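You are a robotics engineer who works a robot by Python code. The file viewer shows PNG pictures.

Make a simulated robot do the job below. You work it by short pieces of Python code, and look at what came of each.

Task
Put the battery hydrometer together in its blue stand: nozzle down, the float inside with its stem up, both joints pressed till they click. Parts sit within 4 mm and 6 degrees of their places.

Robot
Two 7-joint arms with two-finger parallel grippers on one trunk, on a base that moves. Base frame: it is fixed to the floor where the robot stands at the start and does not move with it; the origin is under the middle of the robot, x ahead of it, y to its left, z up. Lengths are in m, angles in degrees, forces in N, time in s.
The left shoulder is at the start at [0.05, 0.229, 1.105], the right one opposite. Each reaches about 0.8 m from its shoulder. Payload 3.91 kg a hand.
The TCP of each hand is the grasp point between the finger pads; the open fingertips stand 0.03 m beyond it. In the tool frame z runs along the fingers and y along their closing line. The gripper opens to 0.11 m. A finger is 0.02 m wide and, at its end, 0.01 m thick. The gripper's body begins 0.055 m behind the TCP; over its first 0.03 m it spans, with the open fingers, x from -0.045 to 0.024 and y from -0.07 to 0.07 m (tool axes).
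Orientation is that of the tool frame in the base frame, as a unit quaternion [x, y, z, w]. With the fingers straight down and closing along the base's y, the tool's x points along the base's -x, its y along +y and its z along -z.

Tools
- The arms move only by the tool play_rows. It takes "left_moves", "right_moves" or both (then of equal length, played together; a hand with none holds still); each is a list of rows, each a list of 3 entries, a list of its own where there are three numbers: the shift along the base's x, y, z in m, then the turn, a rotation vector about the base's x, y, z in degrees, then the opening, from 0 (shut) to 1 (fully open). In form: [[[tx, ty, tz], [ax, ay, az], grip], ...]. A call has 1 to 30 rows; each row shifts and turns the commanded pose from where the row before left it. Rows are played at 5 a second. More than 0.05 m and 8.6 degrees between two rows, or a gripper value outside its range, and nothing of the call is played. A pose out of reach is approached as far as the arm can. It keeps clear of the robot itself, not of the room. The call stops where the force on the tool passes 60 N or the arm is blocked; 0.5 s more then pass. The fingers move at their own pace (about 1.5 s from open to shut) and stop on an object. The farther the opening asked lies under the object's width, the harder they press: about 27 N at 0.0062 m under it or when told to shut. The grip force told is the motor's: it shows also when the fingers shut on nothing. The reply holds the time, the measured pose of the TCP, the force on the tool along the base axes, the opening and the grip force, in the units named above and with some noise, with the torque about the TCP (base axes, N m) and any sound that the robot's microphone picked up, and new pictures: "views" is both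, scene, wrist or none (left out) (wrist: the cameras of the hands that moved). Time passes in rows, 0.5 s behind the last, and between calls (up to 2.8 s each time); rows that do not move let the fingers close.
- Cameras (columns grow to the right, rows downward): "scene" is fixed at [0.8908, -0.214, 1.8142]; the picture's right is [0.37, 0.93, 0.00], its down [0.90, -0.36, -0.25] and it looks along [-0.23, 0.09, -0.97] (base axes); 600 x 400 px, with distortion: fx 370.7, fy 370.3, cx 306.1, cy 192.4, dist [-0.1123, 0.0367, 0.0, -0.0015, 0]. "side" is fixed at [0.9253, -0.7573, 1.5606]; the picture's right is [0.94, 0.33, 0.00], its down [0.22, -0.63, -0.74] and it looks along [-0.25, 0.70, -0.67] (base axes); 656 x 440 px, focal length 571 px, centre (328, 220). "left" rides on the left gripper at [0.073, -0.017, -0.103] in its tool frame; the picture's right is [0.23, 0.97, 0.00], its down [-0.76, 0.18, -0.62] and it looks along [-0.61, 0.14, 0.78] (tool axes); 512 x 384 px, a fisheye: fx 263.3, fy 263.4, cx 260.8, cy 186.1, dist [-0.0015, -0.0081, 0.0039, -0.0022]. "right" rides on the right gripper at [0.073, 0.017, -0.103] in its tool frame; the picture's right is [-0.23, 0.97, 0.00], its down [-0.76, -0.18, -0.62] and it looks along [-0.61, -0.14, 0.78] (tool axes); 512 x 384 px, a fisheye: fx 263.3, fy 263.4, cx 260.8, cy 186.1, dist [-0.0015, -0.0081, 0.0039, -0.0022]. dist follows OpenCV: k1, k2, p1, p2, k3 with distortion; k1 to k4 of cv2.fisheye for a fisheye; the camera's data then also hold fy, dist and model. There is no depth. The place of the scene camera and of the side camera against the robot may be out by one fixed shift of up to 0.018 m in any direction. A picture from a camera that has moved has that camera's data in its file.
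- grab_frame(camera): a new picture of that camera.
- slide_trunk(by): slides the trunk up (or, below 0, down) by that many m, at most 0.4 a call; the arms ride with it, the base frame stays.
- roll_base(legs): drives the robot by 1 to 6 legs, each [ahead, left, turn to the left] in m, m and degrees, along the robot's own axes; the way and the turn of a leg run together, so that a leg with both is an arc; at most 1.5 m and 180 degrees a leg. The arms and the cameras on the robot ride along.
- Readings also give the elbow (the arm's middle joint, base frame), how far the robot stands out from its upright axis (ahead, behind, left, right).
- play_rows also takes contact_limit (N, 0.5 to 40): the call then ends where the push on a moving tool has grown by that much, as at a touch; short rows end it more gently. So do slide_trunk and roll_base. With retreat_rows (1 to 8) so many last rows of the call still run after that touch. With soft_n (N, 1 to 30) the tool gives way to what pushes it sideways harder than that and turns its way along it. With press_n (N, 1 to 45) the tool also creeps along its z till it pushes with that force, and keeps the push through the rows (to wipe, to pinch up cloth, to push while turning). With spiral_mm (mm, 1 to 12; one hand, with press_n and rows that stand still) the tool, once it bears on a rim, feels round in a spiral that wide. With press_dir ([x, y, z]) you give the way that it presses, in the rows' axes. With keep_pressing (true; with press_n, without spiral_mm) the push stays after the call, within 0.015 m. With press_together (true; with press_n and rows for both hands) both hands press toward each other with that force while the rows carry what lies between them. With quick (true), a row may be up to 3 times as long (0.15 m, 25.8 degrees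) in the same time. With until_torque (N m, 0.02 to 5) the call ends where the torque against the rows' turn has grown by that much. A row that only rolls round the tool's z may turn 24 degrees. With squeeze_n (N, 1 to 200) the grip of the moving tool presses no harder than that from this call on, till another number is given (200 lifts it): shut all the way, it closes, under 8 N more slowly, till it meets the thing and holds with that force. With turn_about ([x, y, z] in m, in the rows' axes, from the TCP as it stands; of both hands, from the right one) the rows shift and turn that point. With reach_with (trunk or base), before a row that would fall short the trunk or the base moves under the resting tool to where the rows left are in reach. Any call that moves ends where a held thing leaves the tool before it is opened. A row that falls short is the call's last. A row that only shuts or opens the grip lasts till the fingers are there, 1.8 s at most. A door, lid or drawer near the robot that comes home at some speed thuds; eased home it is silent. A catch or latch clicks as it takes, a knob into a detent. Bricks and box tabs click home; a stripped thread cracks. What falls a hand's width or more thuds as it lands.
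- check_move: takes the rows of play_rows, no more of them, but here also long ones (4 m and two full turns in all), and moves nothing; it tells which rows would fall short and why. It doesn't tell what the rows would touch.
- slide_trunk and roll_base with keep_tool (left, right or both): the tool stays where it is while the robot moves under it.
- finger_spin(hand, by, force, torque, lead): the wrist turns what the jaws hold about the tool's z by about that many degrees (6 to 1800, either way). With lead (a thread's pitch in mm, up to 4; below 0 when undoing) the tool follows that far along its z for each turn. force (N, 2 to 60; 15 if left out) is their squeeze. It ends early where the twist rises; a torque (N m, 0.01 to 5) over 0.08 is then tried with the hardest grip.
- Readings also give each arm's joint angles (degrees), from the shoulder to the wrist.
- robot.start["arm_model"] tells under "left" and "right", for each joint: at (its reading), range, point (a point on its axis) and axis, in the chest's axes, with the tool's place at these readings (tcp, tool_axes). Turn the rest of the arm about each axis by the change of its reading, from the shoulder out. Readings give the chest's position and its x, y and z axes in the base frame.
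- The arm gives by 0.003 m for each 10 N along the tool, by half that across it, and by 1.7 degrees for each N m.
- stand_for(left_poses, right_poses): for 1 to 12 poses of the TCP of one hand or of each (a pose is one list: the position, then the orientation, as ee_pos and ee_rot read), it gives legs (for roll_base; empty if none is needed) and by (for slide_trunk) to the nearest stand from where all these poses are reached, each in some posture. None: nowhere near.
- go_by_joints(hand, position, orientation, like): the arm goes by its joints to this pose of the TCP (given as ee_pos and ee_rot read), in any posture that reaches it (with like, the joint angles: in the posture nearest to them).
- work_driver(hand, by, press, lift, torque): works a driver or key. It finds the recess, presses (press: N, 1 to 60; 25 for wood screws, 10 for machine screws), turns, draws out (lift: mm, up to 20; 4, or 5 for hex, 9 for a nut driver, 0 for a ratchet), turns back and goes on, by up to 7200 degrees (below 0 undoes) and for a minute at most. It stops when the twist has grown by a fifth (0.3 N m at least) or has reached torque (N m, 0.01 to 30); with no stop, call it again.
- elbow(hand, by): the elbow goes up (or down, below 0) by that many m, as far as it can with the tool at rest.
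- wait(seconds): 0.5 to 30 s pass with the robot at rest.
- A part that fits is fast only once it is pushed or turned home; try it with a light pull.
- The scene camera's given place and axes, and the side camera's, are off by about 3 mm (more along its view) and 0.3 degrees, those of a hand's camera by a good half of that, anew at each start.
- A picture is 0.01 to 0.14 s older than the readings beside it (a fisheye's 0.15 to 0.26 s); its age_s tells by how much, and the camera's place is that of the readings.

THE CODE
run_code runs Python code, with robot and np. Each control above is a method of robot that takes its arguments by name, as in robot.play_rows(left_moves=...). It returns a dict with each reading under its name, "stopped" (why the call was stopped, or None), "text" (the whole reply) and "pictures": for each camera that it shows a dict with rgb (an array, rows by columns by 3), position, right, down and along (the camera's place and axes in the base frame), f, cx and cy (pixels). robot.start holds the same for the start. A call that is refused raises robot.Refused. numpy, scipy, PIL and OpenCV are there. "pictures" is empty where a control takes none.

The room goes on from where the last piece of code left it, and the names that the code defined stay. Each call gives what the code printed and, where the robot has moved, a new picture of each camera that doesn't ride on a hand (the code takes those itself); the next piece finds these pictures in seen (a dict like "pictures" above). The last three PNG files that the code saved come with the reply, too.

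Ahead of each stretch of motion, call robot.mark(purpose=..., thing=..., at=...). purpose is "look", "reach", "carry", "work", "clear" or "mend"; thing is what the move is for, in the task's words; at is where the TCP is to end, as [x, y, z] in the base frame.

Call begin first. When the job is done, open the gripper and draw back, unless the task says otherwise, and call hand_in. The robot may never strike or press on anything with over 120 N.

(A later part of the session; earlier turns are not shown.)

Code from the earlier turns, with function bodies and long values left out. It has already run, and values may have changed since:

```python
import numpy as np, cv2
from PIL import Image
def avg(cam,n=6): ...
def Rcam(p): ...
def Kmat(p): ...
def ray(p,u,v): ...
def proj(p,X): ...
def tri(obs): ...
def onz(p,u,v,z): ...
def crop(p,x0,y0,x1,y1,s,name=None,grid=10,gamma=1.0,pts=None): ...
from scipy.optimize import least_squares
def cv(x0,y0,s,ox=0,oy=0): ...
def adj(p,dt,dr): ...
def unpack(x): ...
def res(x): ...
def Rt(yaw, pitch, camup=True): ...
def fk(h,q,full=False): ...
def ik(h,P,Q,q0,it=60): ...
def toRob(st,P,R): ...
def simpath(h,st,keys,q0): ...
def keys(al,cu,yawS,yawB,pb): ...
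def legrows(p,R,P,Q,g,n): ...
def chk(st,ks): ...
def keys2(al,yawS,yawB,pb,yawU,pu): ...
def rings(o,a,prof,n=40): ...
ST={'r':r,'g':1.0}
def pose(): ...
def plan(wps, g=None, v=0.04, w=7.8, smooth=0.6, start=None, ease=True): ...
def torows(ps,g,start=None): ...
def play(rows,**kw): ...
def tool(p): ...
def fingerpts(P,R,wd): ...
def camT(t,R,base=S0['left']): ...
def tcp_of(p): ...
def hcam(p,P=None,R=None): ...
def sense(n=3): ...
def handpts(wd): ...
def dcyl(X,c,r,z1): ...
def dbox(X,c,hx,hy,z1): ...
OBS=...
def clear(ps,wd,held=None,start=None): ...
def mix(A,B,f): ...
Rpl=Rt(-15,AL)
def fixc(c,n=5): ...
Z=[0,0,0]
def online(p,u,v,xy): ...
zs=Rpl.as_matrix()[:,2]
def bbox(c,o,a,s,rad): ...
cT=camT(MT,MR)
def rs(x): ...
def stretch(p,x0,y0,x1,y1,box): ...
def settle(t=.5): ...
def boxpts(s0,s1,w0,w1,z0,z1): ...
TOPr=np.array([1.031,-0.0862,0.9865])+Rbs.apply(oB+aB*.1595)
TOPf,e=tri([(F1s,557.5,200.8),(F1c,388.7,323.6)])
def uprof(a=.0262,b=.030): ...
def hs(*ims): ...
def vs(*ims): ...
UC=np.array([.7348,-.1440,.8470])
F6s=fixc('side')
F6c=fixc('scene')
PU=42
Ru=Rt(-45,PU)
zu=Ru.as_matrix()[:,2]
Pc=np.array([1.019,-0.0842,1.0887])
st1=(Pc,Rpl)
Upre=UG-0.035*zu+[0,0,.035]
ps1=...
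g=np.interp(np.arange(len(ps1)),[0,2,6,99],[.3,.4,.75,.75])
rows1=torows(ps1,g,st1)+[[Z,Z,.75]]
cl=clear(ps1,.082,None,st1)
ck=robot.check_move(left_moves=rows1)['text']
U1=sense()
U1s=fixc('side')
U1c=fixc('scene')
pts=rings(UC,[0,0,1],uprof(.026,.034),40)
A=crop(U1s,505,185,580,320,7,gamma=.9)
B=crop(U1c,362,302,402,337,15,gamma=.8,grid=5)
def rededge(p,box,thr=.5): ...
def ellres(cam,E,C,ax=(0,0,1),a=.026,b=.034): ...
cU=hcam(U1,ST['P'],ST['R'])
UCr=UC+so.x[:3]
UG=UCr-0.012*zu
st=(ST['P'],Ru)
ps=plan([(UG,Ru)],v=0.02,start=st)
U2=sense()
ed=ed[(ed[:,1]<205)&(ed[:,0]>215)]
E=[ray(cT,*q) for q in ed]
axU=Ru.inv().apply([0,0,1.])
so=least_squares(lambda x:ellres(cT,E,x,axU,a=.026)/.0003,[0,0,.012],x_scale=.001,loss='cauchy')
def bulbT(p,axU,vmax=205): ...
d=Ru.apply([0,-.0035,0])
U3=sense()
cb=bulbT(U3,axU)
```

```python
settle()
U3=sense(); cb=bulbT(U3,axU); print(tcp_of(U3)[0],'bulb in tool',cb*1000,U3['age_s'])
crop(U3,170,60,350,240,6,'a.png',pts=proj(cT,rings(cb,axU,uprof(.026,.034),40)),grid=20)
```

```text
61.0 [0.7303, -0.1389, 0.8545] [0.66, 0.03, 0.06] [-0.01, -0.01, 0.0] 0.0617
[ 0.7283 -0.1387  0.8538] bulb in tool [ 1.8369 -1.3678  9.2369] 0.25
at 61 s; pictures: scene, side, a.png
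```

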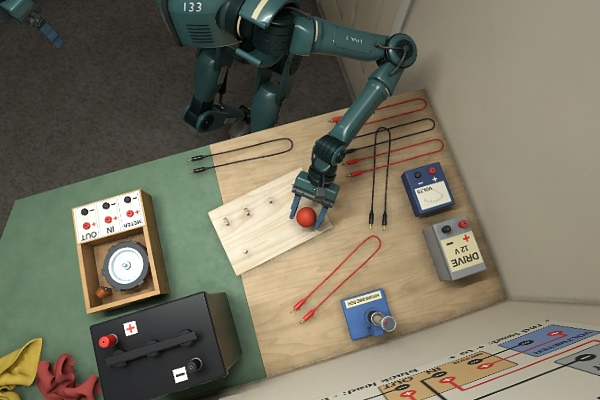

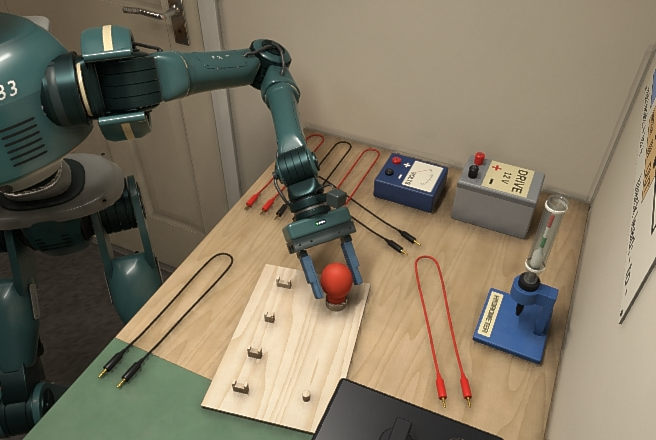

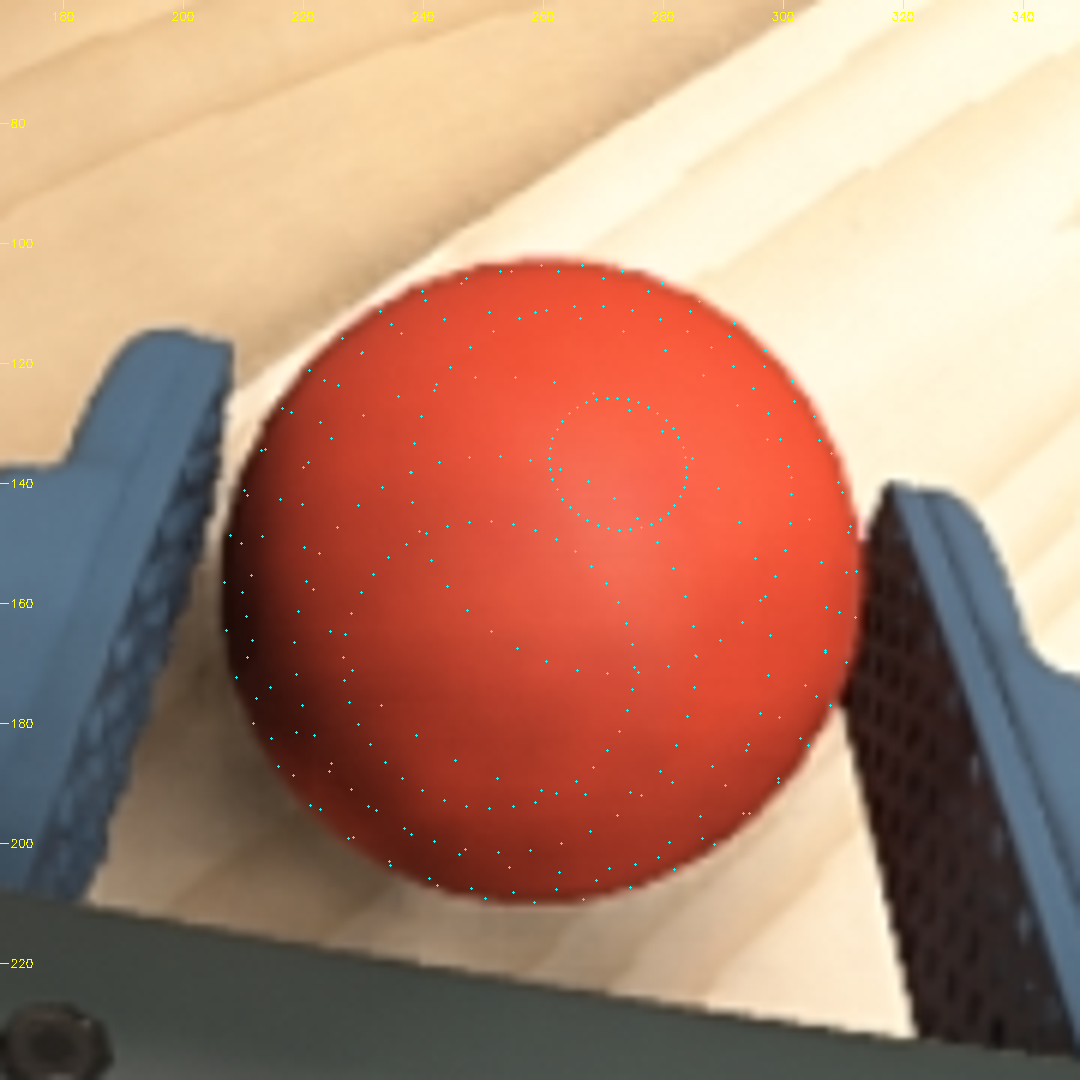

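```python
d=Ru.apply([0,-.0011,0])
r=play([[[float(x) for x in d],Z,0.56],[Z,Z,0.0],[Z,Z,0.0],[Z,Z,0.0]])
U4=sense(); U4s=fixc('side'); U4c=fixc('scene'); cb=bulbT(U4,axU); print(tcp_of(U4)[0],'bulb in tool',cb*1000)
A=crop(U4,170,60,350,240,4.5,pts=proj(cT,rings(cb,axU,uprof(.026,.034),40)),grid=20)
B=crop(U4s,305,250,370,321,11,gamma=.7,pts=proj(U4s,rings(UC,[0,0,1],uprof(.026,.034),40)))
Image.fromarray(hs(A,B)).save('a.png')
```

```text
clock: 62.1
left_ee_pos: [0.7301, -0.1374, 0.8561]
left_ee_rot: [0.845, -0.346, 0.377, 0.153]
left_ft_force: [-1.3, 0.1, -0.2]
left_mean force: [-0.21, -0.07, 0.13]
left_ft_torque: [0.02, -0.03, -0.01]
left_gripper_width: 0.0506
left_gripper_force: 26.8
left_joint angles: [114.3, 129.0, -128.7, 127.1, -131.0, 38.5, 23.4]
left_elbow: [0.4627, 0.2066, 1.0181]
left joints allow a turn about the tool's z of: [240.0, -170.0]
chest position: [0.136, -0.1601, 1.1074]
[ 0.7298 -0.1377  0.8571] bulb in tool [ 0.9905 -0.3002  9.5139]
at 62 s; pictures: scene, side, a.png
```

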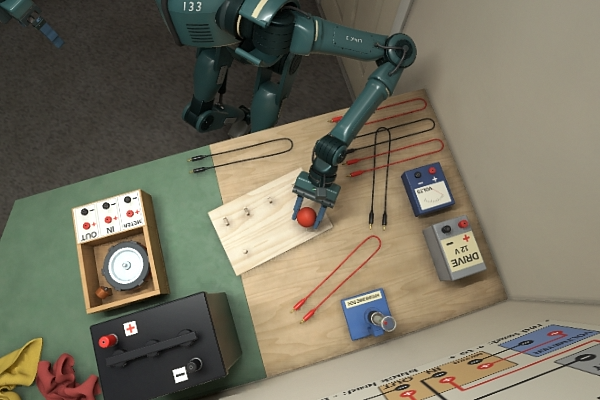

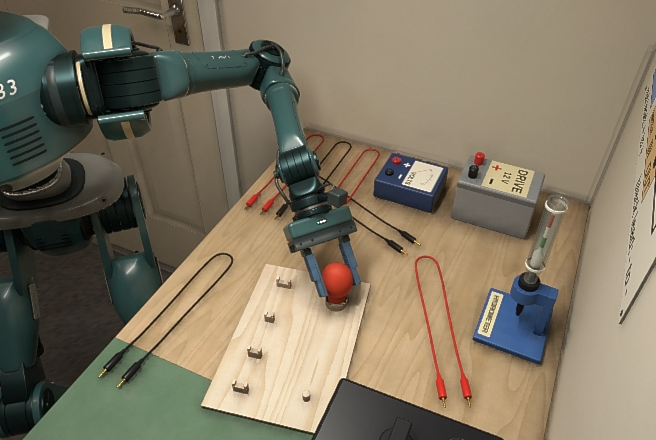

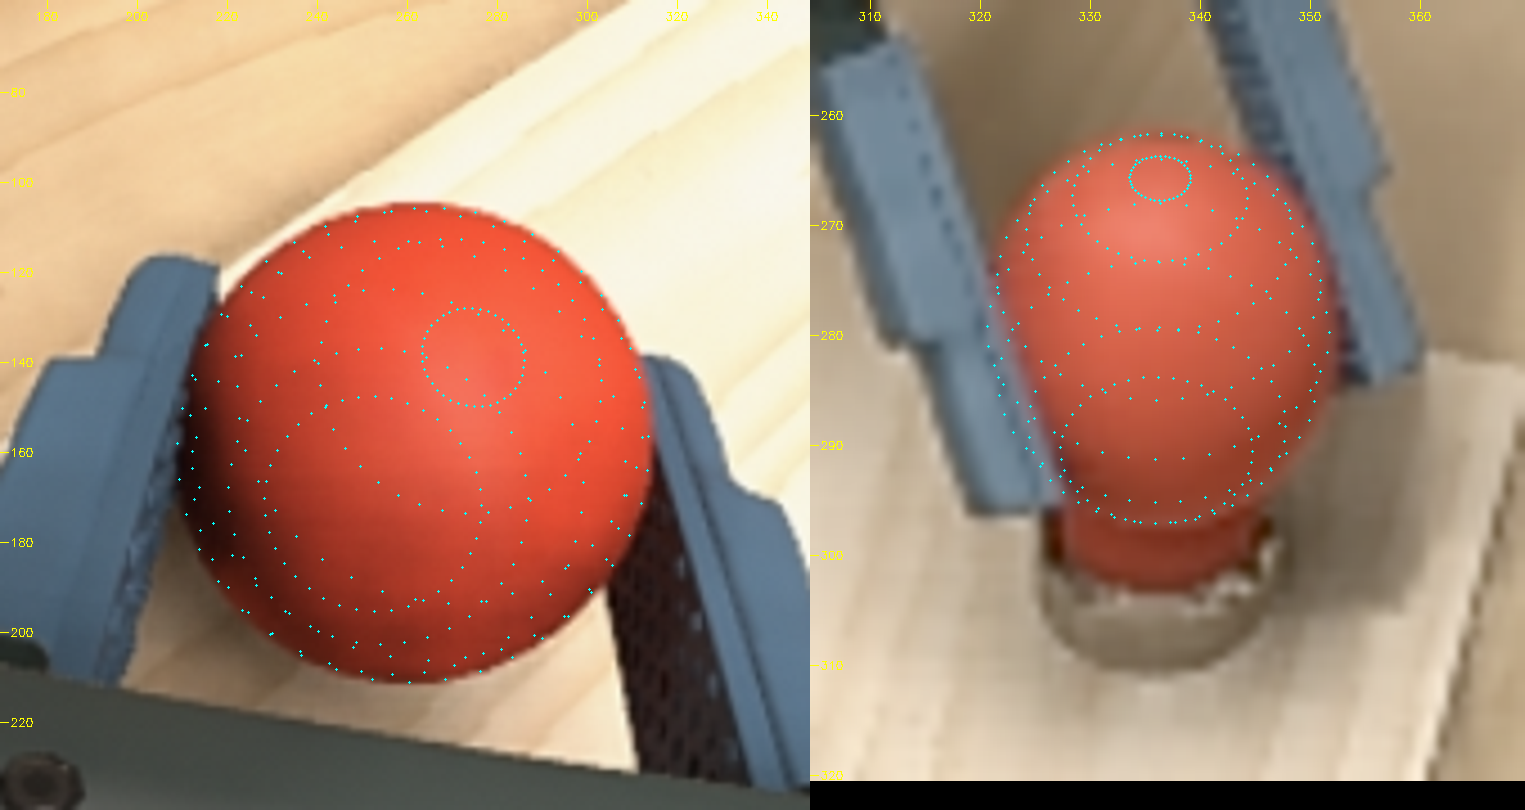

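```python
cbT=np.array([.0005,0,.0105]); Pu=np.array([.7300,-.1378,.856]); Rus=Rt(-15,PU)
Puo=np.r_[TOPr[:2],1.0615+.060+.016]-Rus.apply(cbT); print(Puo)
OB_u=OBS.pop('bulb')
st2=(Pu+[0,0,.024],Ru)
ps=plan([(Pu+[0,0,.06],Ru),(np.array([.80,-.125,1.04]),mix(Ru,Rus,.35)),(Puo+[-.07,-.005,.014],Rus),(Puo+[-.005,0,.012],Rus),(Puo,Rus)],start=st2,v=.036)
rows=[[[0,0,.009],Z,0.0],[[0,0,.015],Z,0.0]]+torows(ps,0.0,st2)+[[Z,Z,0.0]]*2
heldU=rings(cbT,axU,uprof(.026,.034)+[(-.06,.015),(-.04,.015)],8)
cl=clear(ps,.051,heldU,st2); ck=robot.check_move(left_moves=rows)['text']; print(len(rows),cl,ck)
assert ck.startswith('every') and min(v[0] for v in cl.values())>.012
robot.mark(purpose='carry',thing='bulb',at=[float(x) for x in Puo-[0,0,.03]])
r=play(rows)
U5=sense(); U5s=fixc('side'); U5c=fixc('scene'); print(tcp_of(U5)[0],Puo,np.degrees((ST['R']*Rus.inv()).as_rotvec()),bulbT(U5,axU)*1000)
A=crop(U5s,535,115,610,225,9,gamma=.7); B=crop(U5c,370,300,430,350,10,gamma=.8)
Image.fromarray(hs(A,B)).save('a.png')
```

```text
[ 1.0254 -0.0844  1.1442]
19 {'board': (0.034, 1), 'batt': (0.248, 6), 'box': (0.373, 1), 'wall': (0.056, 15), 'drive': (0.219, 4), 'stand': (0.183, 9), 'nozzle': (0.164, 15), 'tube': (0.018, 15)} every row is in reach
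clock: 66.0
left_ee_pos: [1.0268, -0.0829, 1.1452]
left_ee_rot: [0.905, -0.119, 0.404, 0.051]
left_ft_force: [-0.4, 0.1, -0.1]
left_mean force: [0.39, -0.3, -0.37]
left_ft_torque: [-0.01, -0.04, -0.04]
left_gripper_width: 0.0506
left_gripper_force: 26.6
left_joint angles: [114.7, 79.3, -83.5, 53.1, -114.0, 69.6, 9.4]
left_elbow: [0.6357, 0.0499, 1.1429]
left joints allow a turn about the tool's z of: [180.0, -160.0]
chest position: [0.1359, -0.1601, 1.1071]
[ 1.0241 -0.0831  1.1459] [ 1.0254 -0.0844  1.1442] [ 0.0951 -0.1351  0.1449] [ 0.9619 -0.2081  9.9051]
at 66 s; pictures: scene, side, a.png
```

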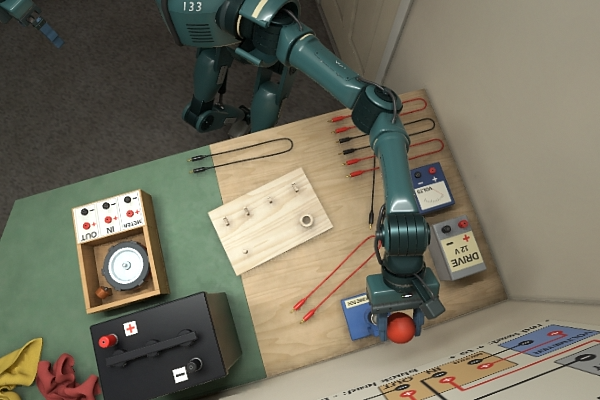

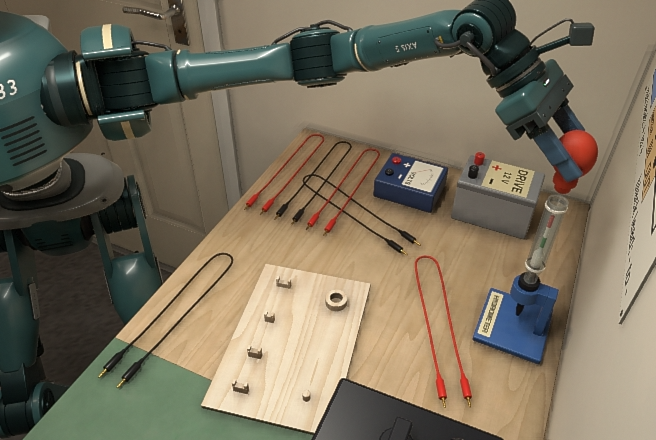

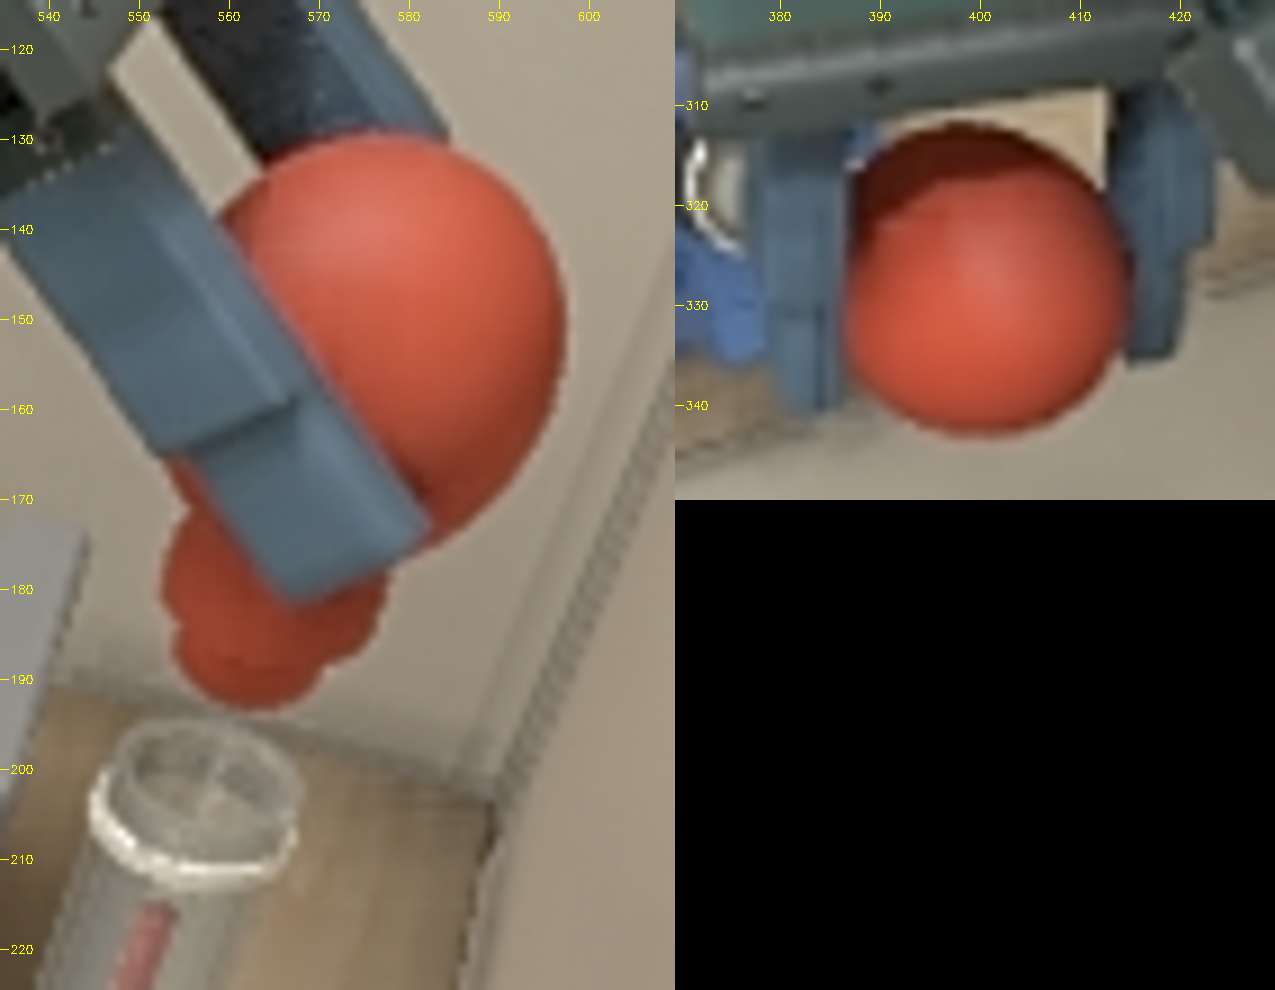

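```python
def edge_rb(p,box,thr=.24):
    a=p['rgb'].astype(float); x0,y0,x1,y1=box; s=6
    c=cv2.resize(a[y0:y1,x0:x1],None,fx=s,fy=s,interpolation=cv2.INTER_CUBIC)
    m=((c[...,0]-c[...,1])/(c[...,0]+c[...,1]+10)>thr).astype(np.uint8)
    cs,_=cv2.findContours(m,cv2.RETR_EXTERNAL,cv2.CHAIN_APPROX_NONE)
    k=np.vstack([q[::4,0] for q in cs if len(q)>60]).astype(float)
    return (k+.5)/s-.5+[x0,y0]
es=edge_rb(U5s,(545,122,604,196)); ec=edge_rb(U5c,(380,306,420,348))
belly_s=es[((es[:,0]>585)&(es[:,1]<172))|((es[:,1]<137)&(es[:,0]>561))]
belly_c=ec[(ec[:,0]>389)&(ec[:,0]<411)]
E=[ray(U5s,*q) for q in belly_s]+[ray(U5c,*q) for q in belly_c]
E2=[ray(U5s,*q) for q in es[(es[:,0]<556)&(es[:,1]>167)&(es[:,1]<170)&(es[:,0]<553+(es[:,1]-165)*.75)]]
C0u=np.array([1.033,-.085,1.135])
so=least_squares(lambda x:np.r_[ellres(None,E,C0u+x[:3],a=.026+x[3],b=.034+x[4])/.0003,x[3]/.0003,x[4]/.0007],np.zeros(5),x_scale=.001,loss='soft_l1'); UF=C0u+so.x[:3]; print('centre',UF,so.x[3:]*1000,np.std(so.fun)*.3)
plug=es[(es[:,1]>186.5)&(es[:,0]<569.5)|((es[:,0]<556)&(es[:,1]>185.5))]
flan=es[((es[:,0]<555)&(es[:,1]>177)&(es[:,1]<183))|((es[:,0]>572)&(es[:,0]<579)&(es[:,1]>181))]
def cres(pp,o,r_):
    q=proj(U5s,rings(o,[0,0,1],[(0,r_)],200)); return np.array([np.min(np.linalg.norm(q-p_,axis=1)) for p_ in pp])
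for nm,pp,h,r_ in(('plug',plug,.060,.0105),('flange',flan,.0465,.015)):
    so=least_squares(lambda x:cres(pp,UF+[x[0],0,-h+x[1]],r_+x[2]),[.0002,.0003,.0002],x_scale=.001,diff_step=None); print(nm,'dx, depth, r',so.x[0]*1000,(h-so.x[1])*1000,(r_+so.x[2])*1000,np.std(so.fun))
    globals()[nm+'F']=(UF+[so.x[0],0,-h+so.x[1]],r_+so.x[2])
print('mouth',TOPf,'plug',plugF[0],'need',TOPf-plugF[0])
pts=np.vstack([rings(UF,[0,0,1],uprof(.026,.034),40),rings(plugF[0],[0,0,1],[(0,plugF[1])]),rings(flangeF[0],[0,0,1],[(0,flangeF[1])]),rings(TOPf,[0,0,-1],[(0,.0135),(0,.0113)])])
A=crop(U5s,540,122,604,215,10,gamma=.7,pts=proj(U5s,pts)); B=crop(U5c,375,305,420,348,13,gamma=.8,pts=proj(U5c,pts))
Image.fromarray(hs(A,B)).save('a.png')
```

```text
centre [ 1.0335 -0.0843  1.1337] [ 0.5143 -0.2401] 0.5314172780495534
plug dx, depth, r -0.06939643410571984 56.2577501355789 9.894398308963584 0.08844775494258295
flange dx, depth, r 0.19974856363367965 43.23613029617669 15.359458160133114 0.20691423303328382
mouth [ 1.0332 -0.0865  1.0574] plug [ 1.0334 -0.0843  1.0775] need [-0.0002 -0.0022 -0.0201]
at 66 s; pictures: a.png
```

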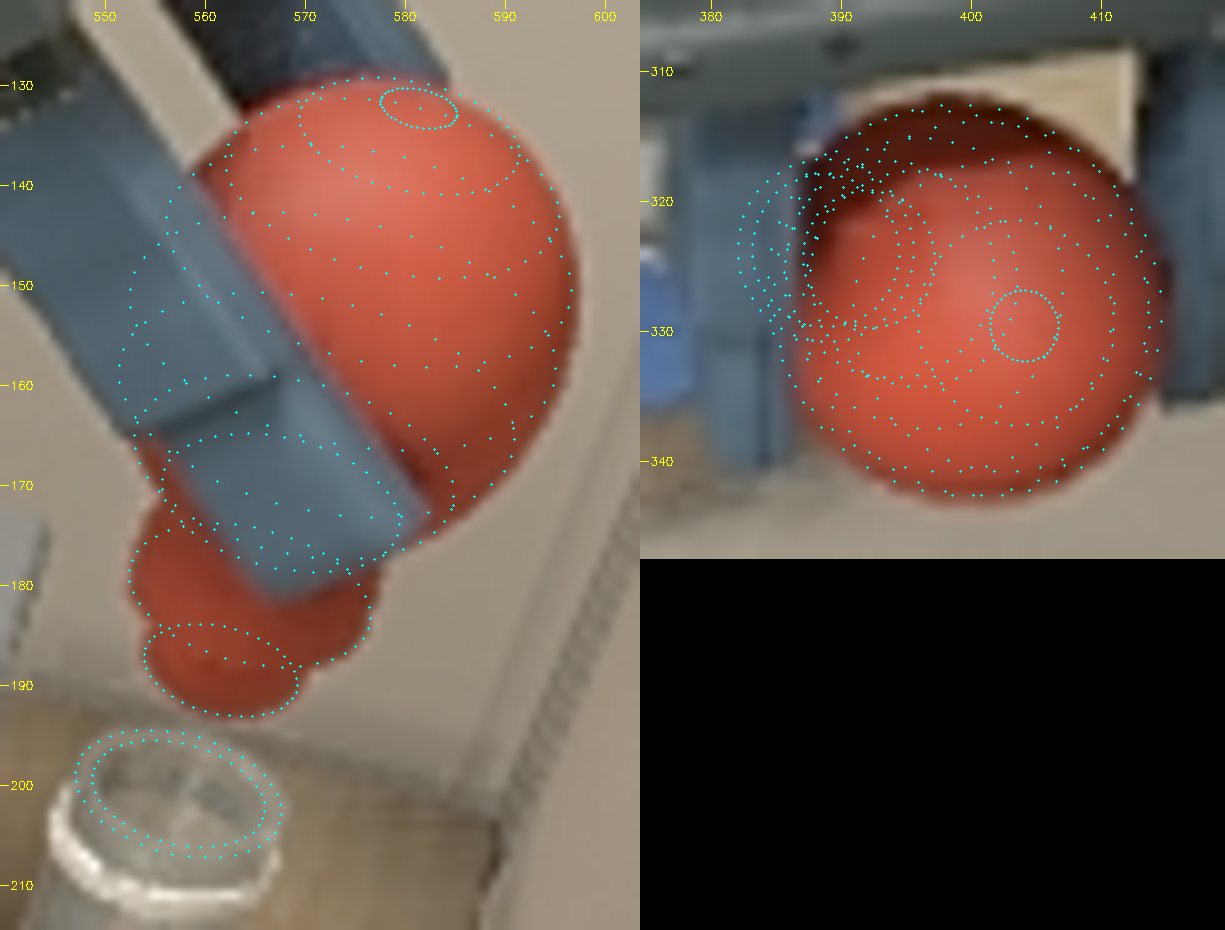

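```python
es1=edge_rb(F6s,(314,256,358,310),thr=.33); ec1=edge_rb(F6c,(290,202,322,232),thr=.33)
E1=[ray(F6s,*q) for q in es1[es1[:,1]<291]]+[ray(F6c,*q) for q in ec1]
so=least_squares(lambda x:np.r_[ellres(None,E1,UC+x[:3],a=.026+x[3],b=.034+x[4])/.0003,x[3]/.0005,x[4]/.001],np.zeros(5),x_scale=.001,loss='soft_l1'); U0=UC+so.x[:3]; print('centre on board',U0,so.x[3:]*1000,np.std(so.fun)*.3)
fl1=es1[(es1[:,1]>299)]
def cres2(cam,pp,o,r_):
    q=proj(cam,rings(o,[0,0,1],[(0,r_)],300)); return np.array([np.min(np.linalg.norm(q-p_,axis=1)) for p_ in pp])
so=least_squares(lambda x:cres2(F6s,fl1,U0+[x[0],0,-.045+x[1]],.015+x[2]),[.0002,.0003,.0002],x_scale=.001); print('flange dx, depth, r',so.x[0]*1000,45-so.x[1]*1000,15+so.x[2]*1000,np.std(so.fun))
pts=np.vstack([rings(U0,[0,0,1],uprof(.026,.034),40),rings(U0+[so.x[0],0,-.045+so.x[1]],[0,0,1],[(0,.015+so.x[2])])])
ring=rings(np.r_[U0[:2],.7865],[0,0,1],[(0,.018),(.015,.018),(.015,.012)])
A=crop(F6s,314,256,358,316,13,gamma=.7,pts=proj(F6s,pts)); B=crop(U5s,319,283,353,316,16,gamma=.8,pts=proj(U5s,ring)); C=crop(U5c,294,208,320,232,16,pts=proj(U5c,ring))
Image.fromarray(hs(A,vs(B,C))).save('a.png')
```

```text
centre on board [ 0.7348 -0.144   0.8455] [-0.5295 -1.1608] 0.2826043657214119
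flange dx, depth, r 0.3870718806831915 42.60735720417227 15.40636366973387 0.10889126303848912
at 66 s; pictures: a.png
```

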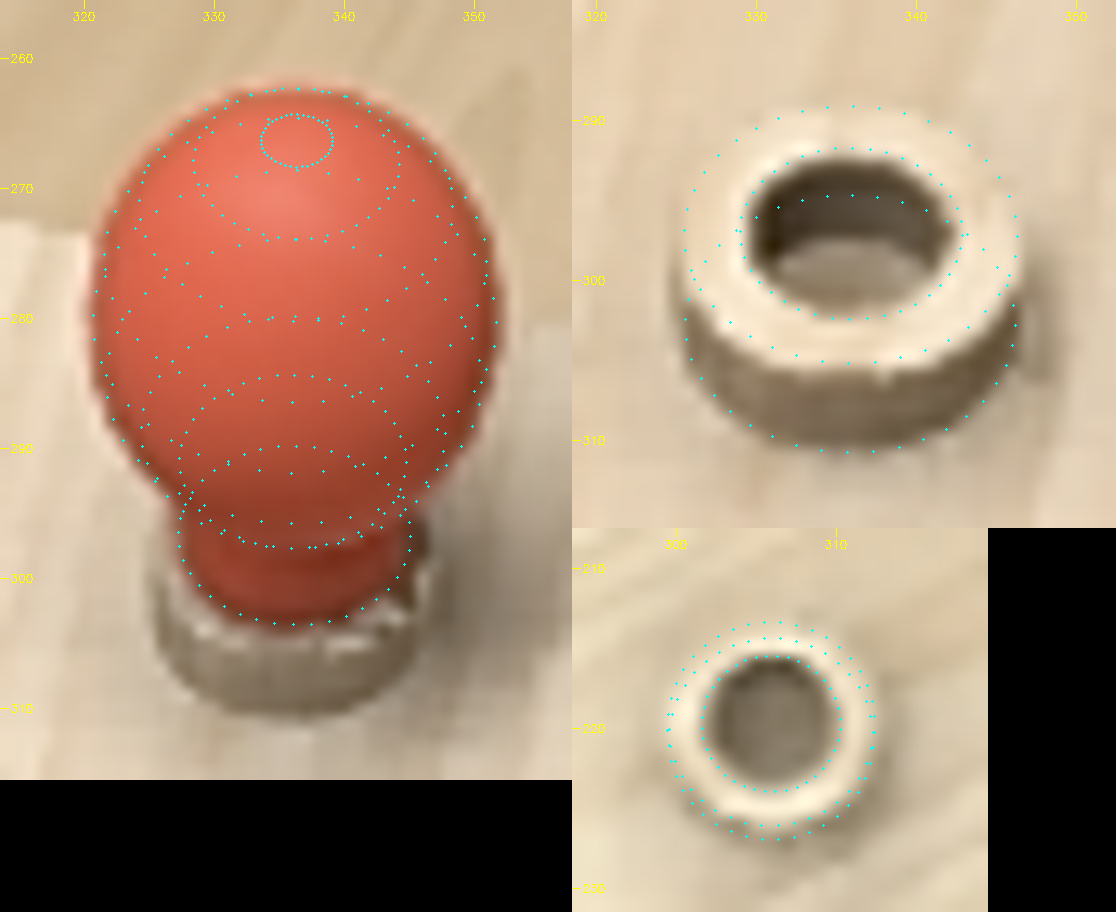

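```python
r=play([[[-.0002,-.0013,-.006],Z,0.0],[[0,-.0008,-.006],Z,0.0],[[0,0,-.003],Z,0.0],[Z,Z,0.0],[Z,Z,0.0]])
U6s=fixc('side'); U6c=fixc('scene')
def fitbulb(Us,Uc,guess):
    ps_,pc_=proj(Us,guess),proj(Uc,guess); ds=ps_-proj(U5s,UF); dc=pc_-proj(U5c,UF)
    es=edge_rb(Us,(int(545+ds[0]),int(122+ds[1]),int(604+ds[0]),int(196+ds[1]))); ec=edge_rb(Uc,(int(380+dc[0]),int(306+dc[1]),int(420+dc[0]),int(348+dc[1])))
    e=es-ds; c=ec-dc
    bs=es[((e[:,0]>585)&(e[:,1]<170))|((e[:,1]<137)&(e[:,0]>562))]; bc=ec[(c[:,0]>389)&(c[:,0]<411)]
    E=[ray(Us,*q) for q in bs]+[ray(Uc,*q) for q in bc]
    so=least_squares(lambda x:ellres(None,E,guess+x,a=.0265,b=.0338)/.0003,np.zeros(3),x_scale=.001,loss='soft_l1'); C=guess+so.x
    fl_=es[((e[:,0]<555)&(e[:,1]>177)&(e[:,1]<183))|((e[:,0]>572)&(e[:,0]<579)&(e[:,1]>181)&(e[:,1]<189))]
    s2=least_squares(lambda x:cres2(Us,fl_,C+[x[0],x[1],-.0432],.01536),[.0002,.0003],x_scale=.001,loss='soft_l1',f_scale=.3)
    return C,C+[s2.x[0],s2.x[1],-.0432]
C6,Fl6=fitbulb(U6s,U6c,UF+[-.0002,-.0021,-.015]); print('centre',C6,'flange',Fl6,'mouth',TOPf)
pts=np.vstack([rings(Fl6,[0,0,1],[(0,.01536),(-.013,.0099)]),rings(TOPf,[0,0,-1],[(0,.0135),(0,.0113)])])
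A=crop(U6s,538,160,590,222,13,gamma=.7,pts=proj(U6s,pts)); B=crop(U6s,538,160,590,222,13,gamma=.7)
Image.fromarray(hs(A,B)).save('a.png')
```

```text
clock: 67.1
left_ee_pos: [1.0249, -0.0855, 1.131]
left_ee_rot: [0.905, -0.118, 0.405, 0.05]
left_ft_force: [-0.1, 0.2, 0.0]
left_mean force: [0.2, 0.08, -0.51]
left_ft_torque: [0.0, -0.04, 0.02]
left_gripper_width: 0.0506
left_gripper_force: 26.6
left_joint angles: [112.5, 80.8, -84.1, 55.5, -113.3, 67.7, 11.2]
left_elbow: [0.6356, 0.0521, 1.1341]
left joints allow a turn about the tool's z of: [180.0, -160.0]
chest position: [0.136, -0.1601, 1.1071]
centre [ 1.0328 -0.087   1.1189] flange [ 1.0327 -0.0883  1.0757] mouth [ 1.0332 -0.0865  1.0574]
at 67 s; pictures: scene, side, a.png
```

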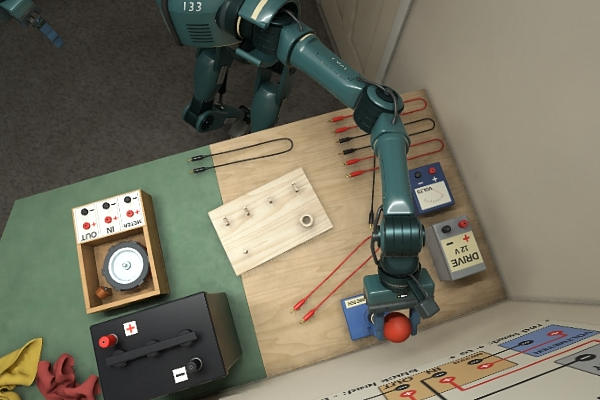

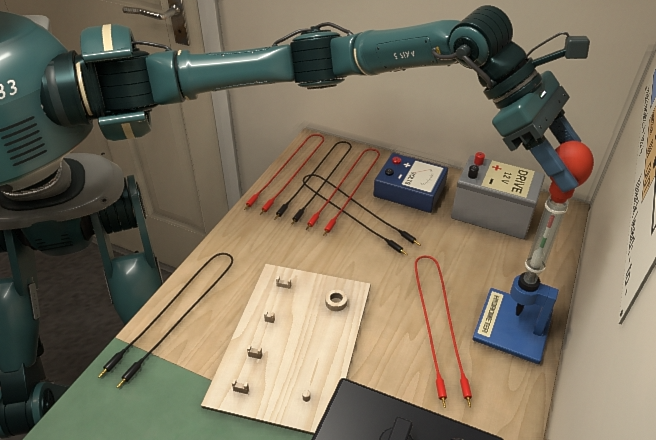

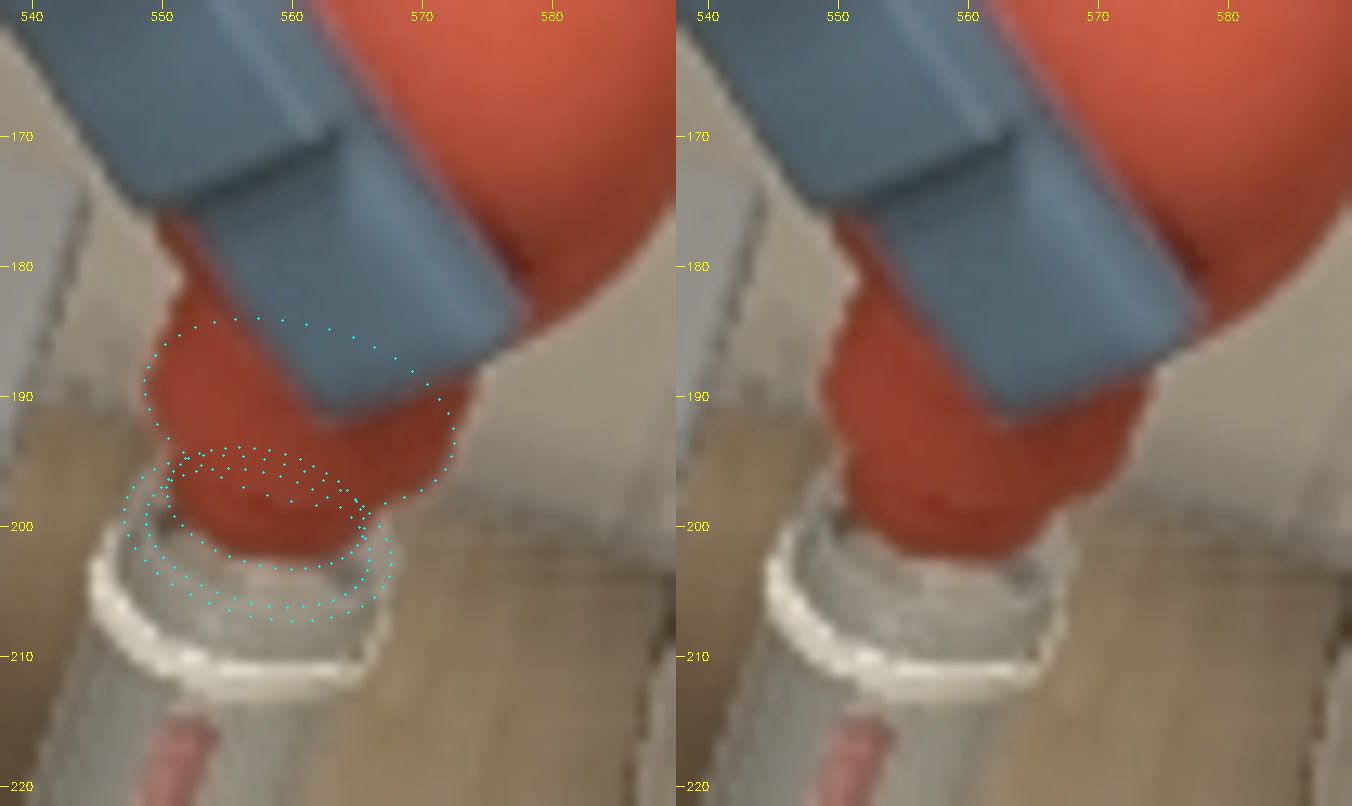

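```python
rows=[[[.0004,.0008,-.002],Z,0.0]]+[[[0,0,-.002],Z,0.0]]*9
r=play(rows,contact_limit=6)
U7=sense(); U7s=fixc('side'); U7c=fixc('scene')
C7,Fl7=fitbulb(U7s,U7c,C6+[0,0,r['left_ee_pos'][2]-1.131]); print('centre',C7,'flange',Fl7,'mouth',TOPf)
B=crop(U7s,535,165,590,227,13,gamma=.7); A=crop(U7s,500,130,600,325,806/195,gamma=.8)
Image.fromarray(hs(A,B)).save('a.png')
```

```text
clock: 69.8
left_ee_pos: [1.0261, -0.0853, 1.1151]
left_ee_rot: [0.905, -0.119, 0.405, 0.051]
left_ft_force: [0.2, 0.7, 1.9]
left_ft_torque: [0.02, 0.02, -0.02]
left_gripper_width: 0.0506
left_gripper_force: 26.6
left_joint angles: [110.0, 82.2, -84.6, 56.9, -112.3, 65.3, 12.2]
left_elbow: [0.6303, 0.0632, 1.1296]
left joints allow a turn about the tool's z of: [180.0, -160.0]
chest position: [0.1357, -0.1601, 1.107]
heard: snap
stopped in row 10 (left hand): the force on the tool changed by as much as was asked; the commanded pose now lies on the row's line, as far along as the tool got
STOPPED stopped in row 10 (left hand): the force on the tool changed by as much as was asked; the commanded pose now lies on the row's line, as far along as the tool got
centre [ 1.034  -0.0865  1.1025] flange [ 1.0337 -0.0875  1.0593] mouth [ 1.0332 -0.0865  1.0574]
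at 70 s; pictures: scene, side, a.png
```

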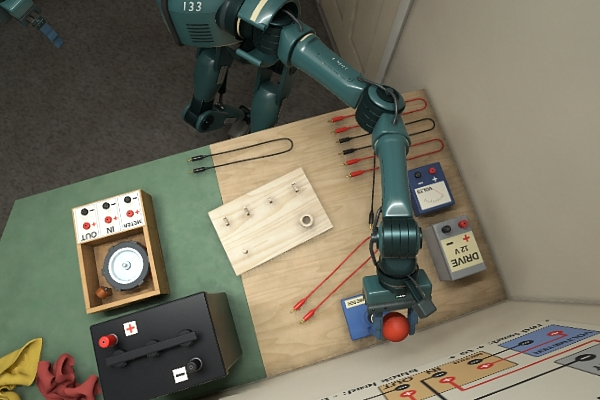

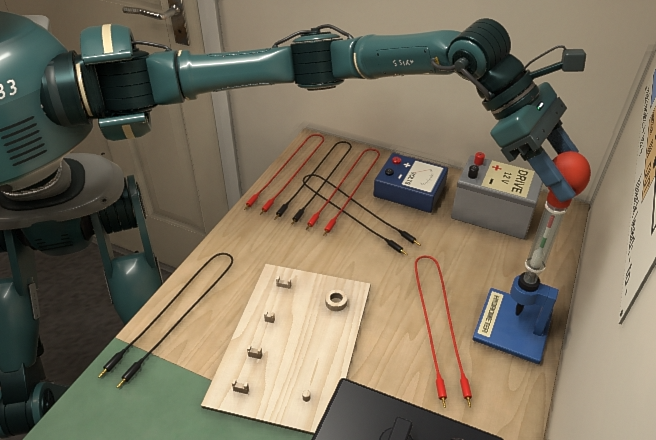

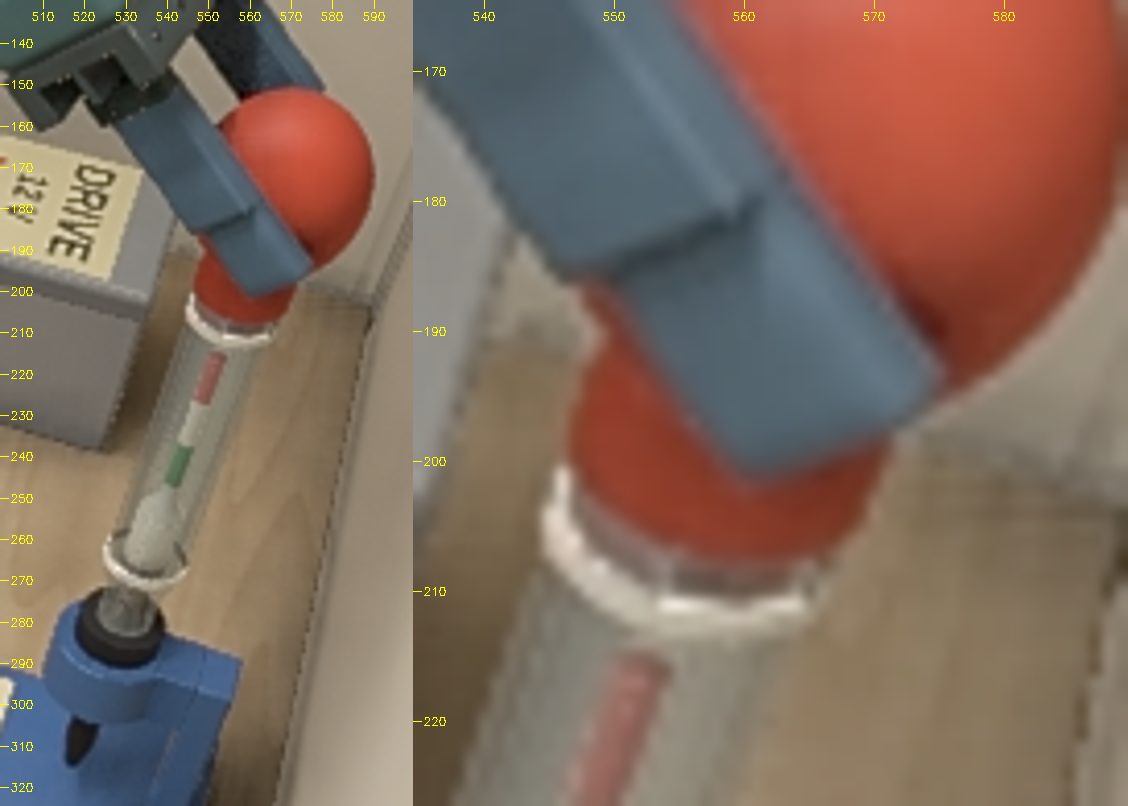

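```python
robot.mark(purpose='work',thing='bulb into barrel joint',at=[1.026,-0.0853,1.113])
r=play([[Z,Z,0.0]]*5,press_n=16,press_dir=[0,0,-1])
U8s=fixc('side'); U8c=fixc('scene')
C8,Fl8=fitbulb(U8s,U8c,C7); print('centre',C8,'flange',Fl8,'mouth',TOPf)
B=crop(U8s,535,165,590,227,13,gamma=.7); A=crop(U8s,500,130,600,325,806/195,gamma=.8)
Image.fromarray(hs(A,B)).save('a.png')
```

```text
clock: 71.0
left_ee_pos: [1.0248, -0.0857, 1.1147]
left_ee_rot: [0.902, -0.119, 0.412, 0.049]
left_ft_force: [0.2, 2.1, 15.8]
left_mean force: [0.15, 1.0, 12.24]
left_ft_torque: [0.22, -0.07, 0.03]
left_gripper_width: 0.0506
left_gripper_force: 26.9
left_joint angles: [109.4, 82.8, -84.5, 57.9, -112.5, 64.4, 12.8]
left_elbow: [0.6318, 0.0611, 1.1264]
left joints allow a turn about the tool's z of: [180.0, -160.0]
chest position: [0.1338, -0.1604, 1.1067]
centre [ 1.0322 -0.0865  1.1025] flange [ 1.0321 -0.0877  1.0593] mouth [ 1.0332 -0.0865  1.0574]
at 71 s; pictures: scene, side, a.png
```

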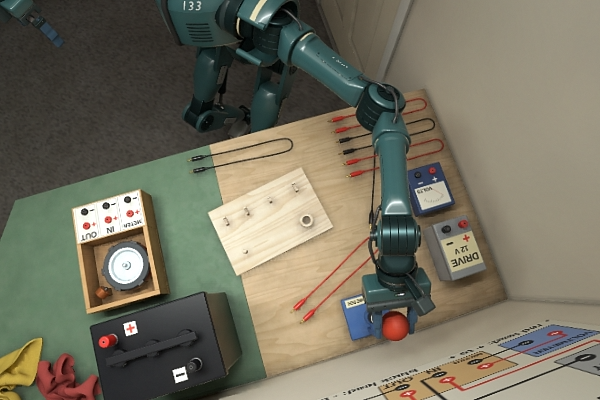

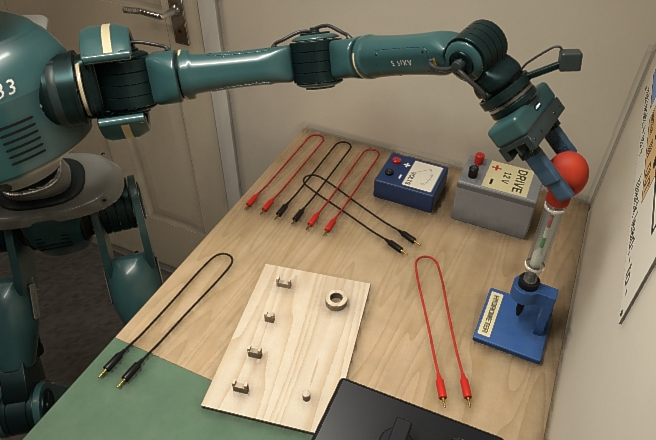

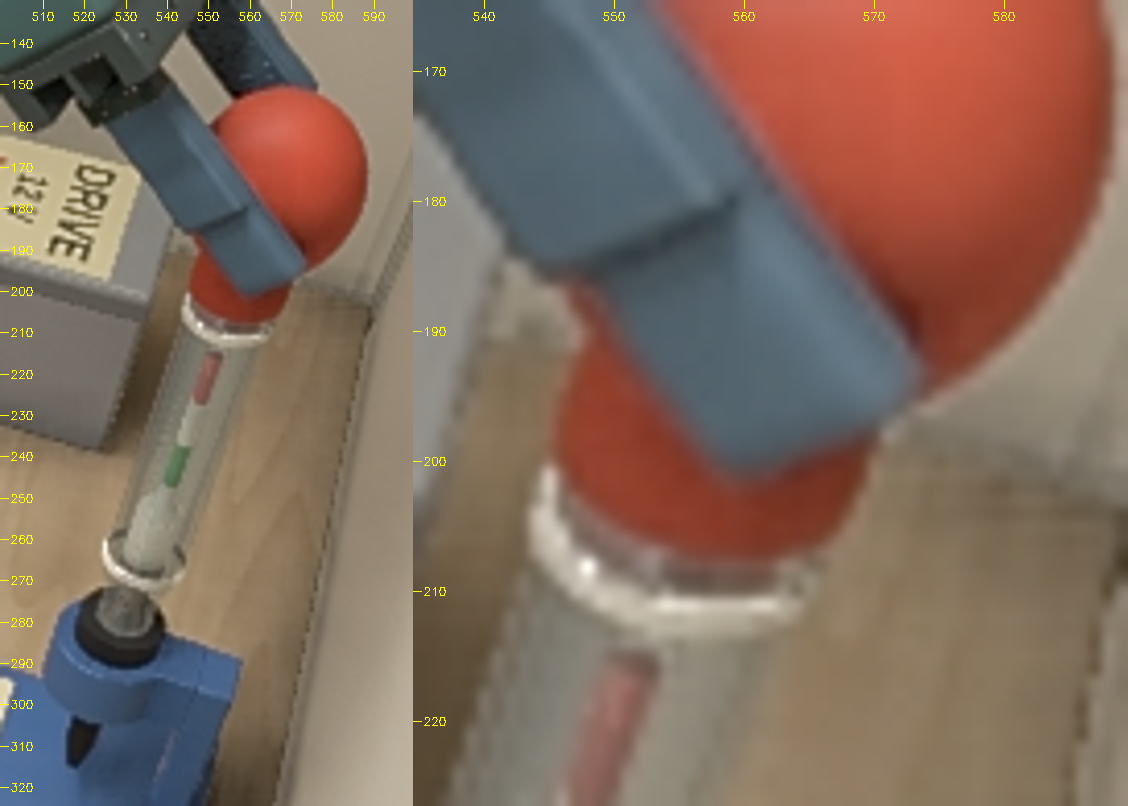

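```python
robot.mark(purpose='work',thing='bulb and barrel joint, light pull',at=[1.026,-0.0853,1.120])
r=play([[[0,0,.005],Z,0.0],[[0,0,.005],Z,0.0],[[0,0,.003],Z,0.0],[[0,0,.002],Z,0.0]])
U9s=fixc('side'); U9c=fixc('scene')
C9,Fl9=fitbulb(U9s,U9c,C7+[0,0,.005]); print('centre',C9)
A=crop(U8s,500,135,600,325,5,gamma=.8); B=crop(U9s,500,135,600,325,5,gamma=.8)
Image.fromarray(hs(A,B)).save('a.png')
A=crop(U8s,508,250,552,322,12,gamma=.7,grid=5); C=crop(U9s,508,250,552,322,12,gamma=.7,grid=5)
Image.fromarray(np.hstack([A,C])).save('b.png')
```

```text
clock: 72.1
left_ee_pos: [1.0255, -0.0841, 1.1198]
left_ee_rot: [0.906, -0.12, 0.404, 0.052]
left_ft_force: [-0.8, -0.4, -0.7]
left_ft_torque: [0.0, 0.01, -0.06]
left_gripper_width: 0.0506
left_gripper_force: 27.1
left_joint angles: [110.3, 81.6, -83.6, 56.3, -112.8, 66.3, 11.8]
left_elbow: [0.6331, 0.0542, 1.131]
left joints allow a turn about the tool's z of: [180.0, -160.0]
chest position: [0.1351, -0.1606, 1.1066]
centre [ 1.0338 -0.0866  1.1079]
at 72 s; pictures: scene, side, a.png, b.png
```

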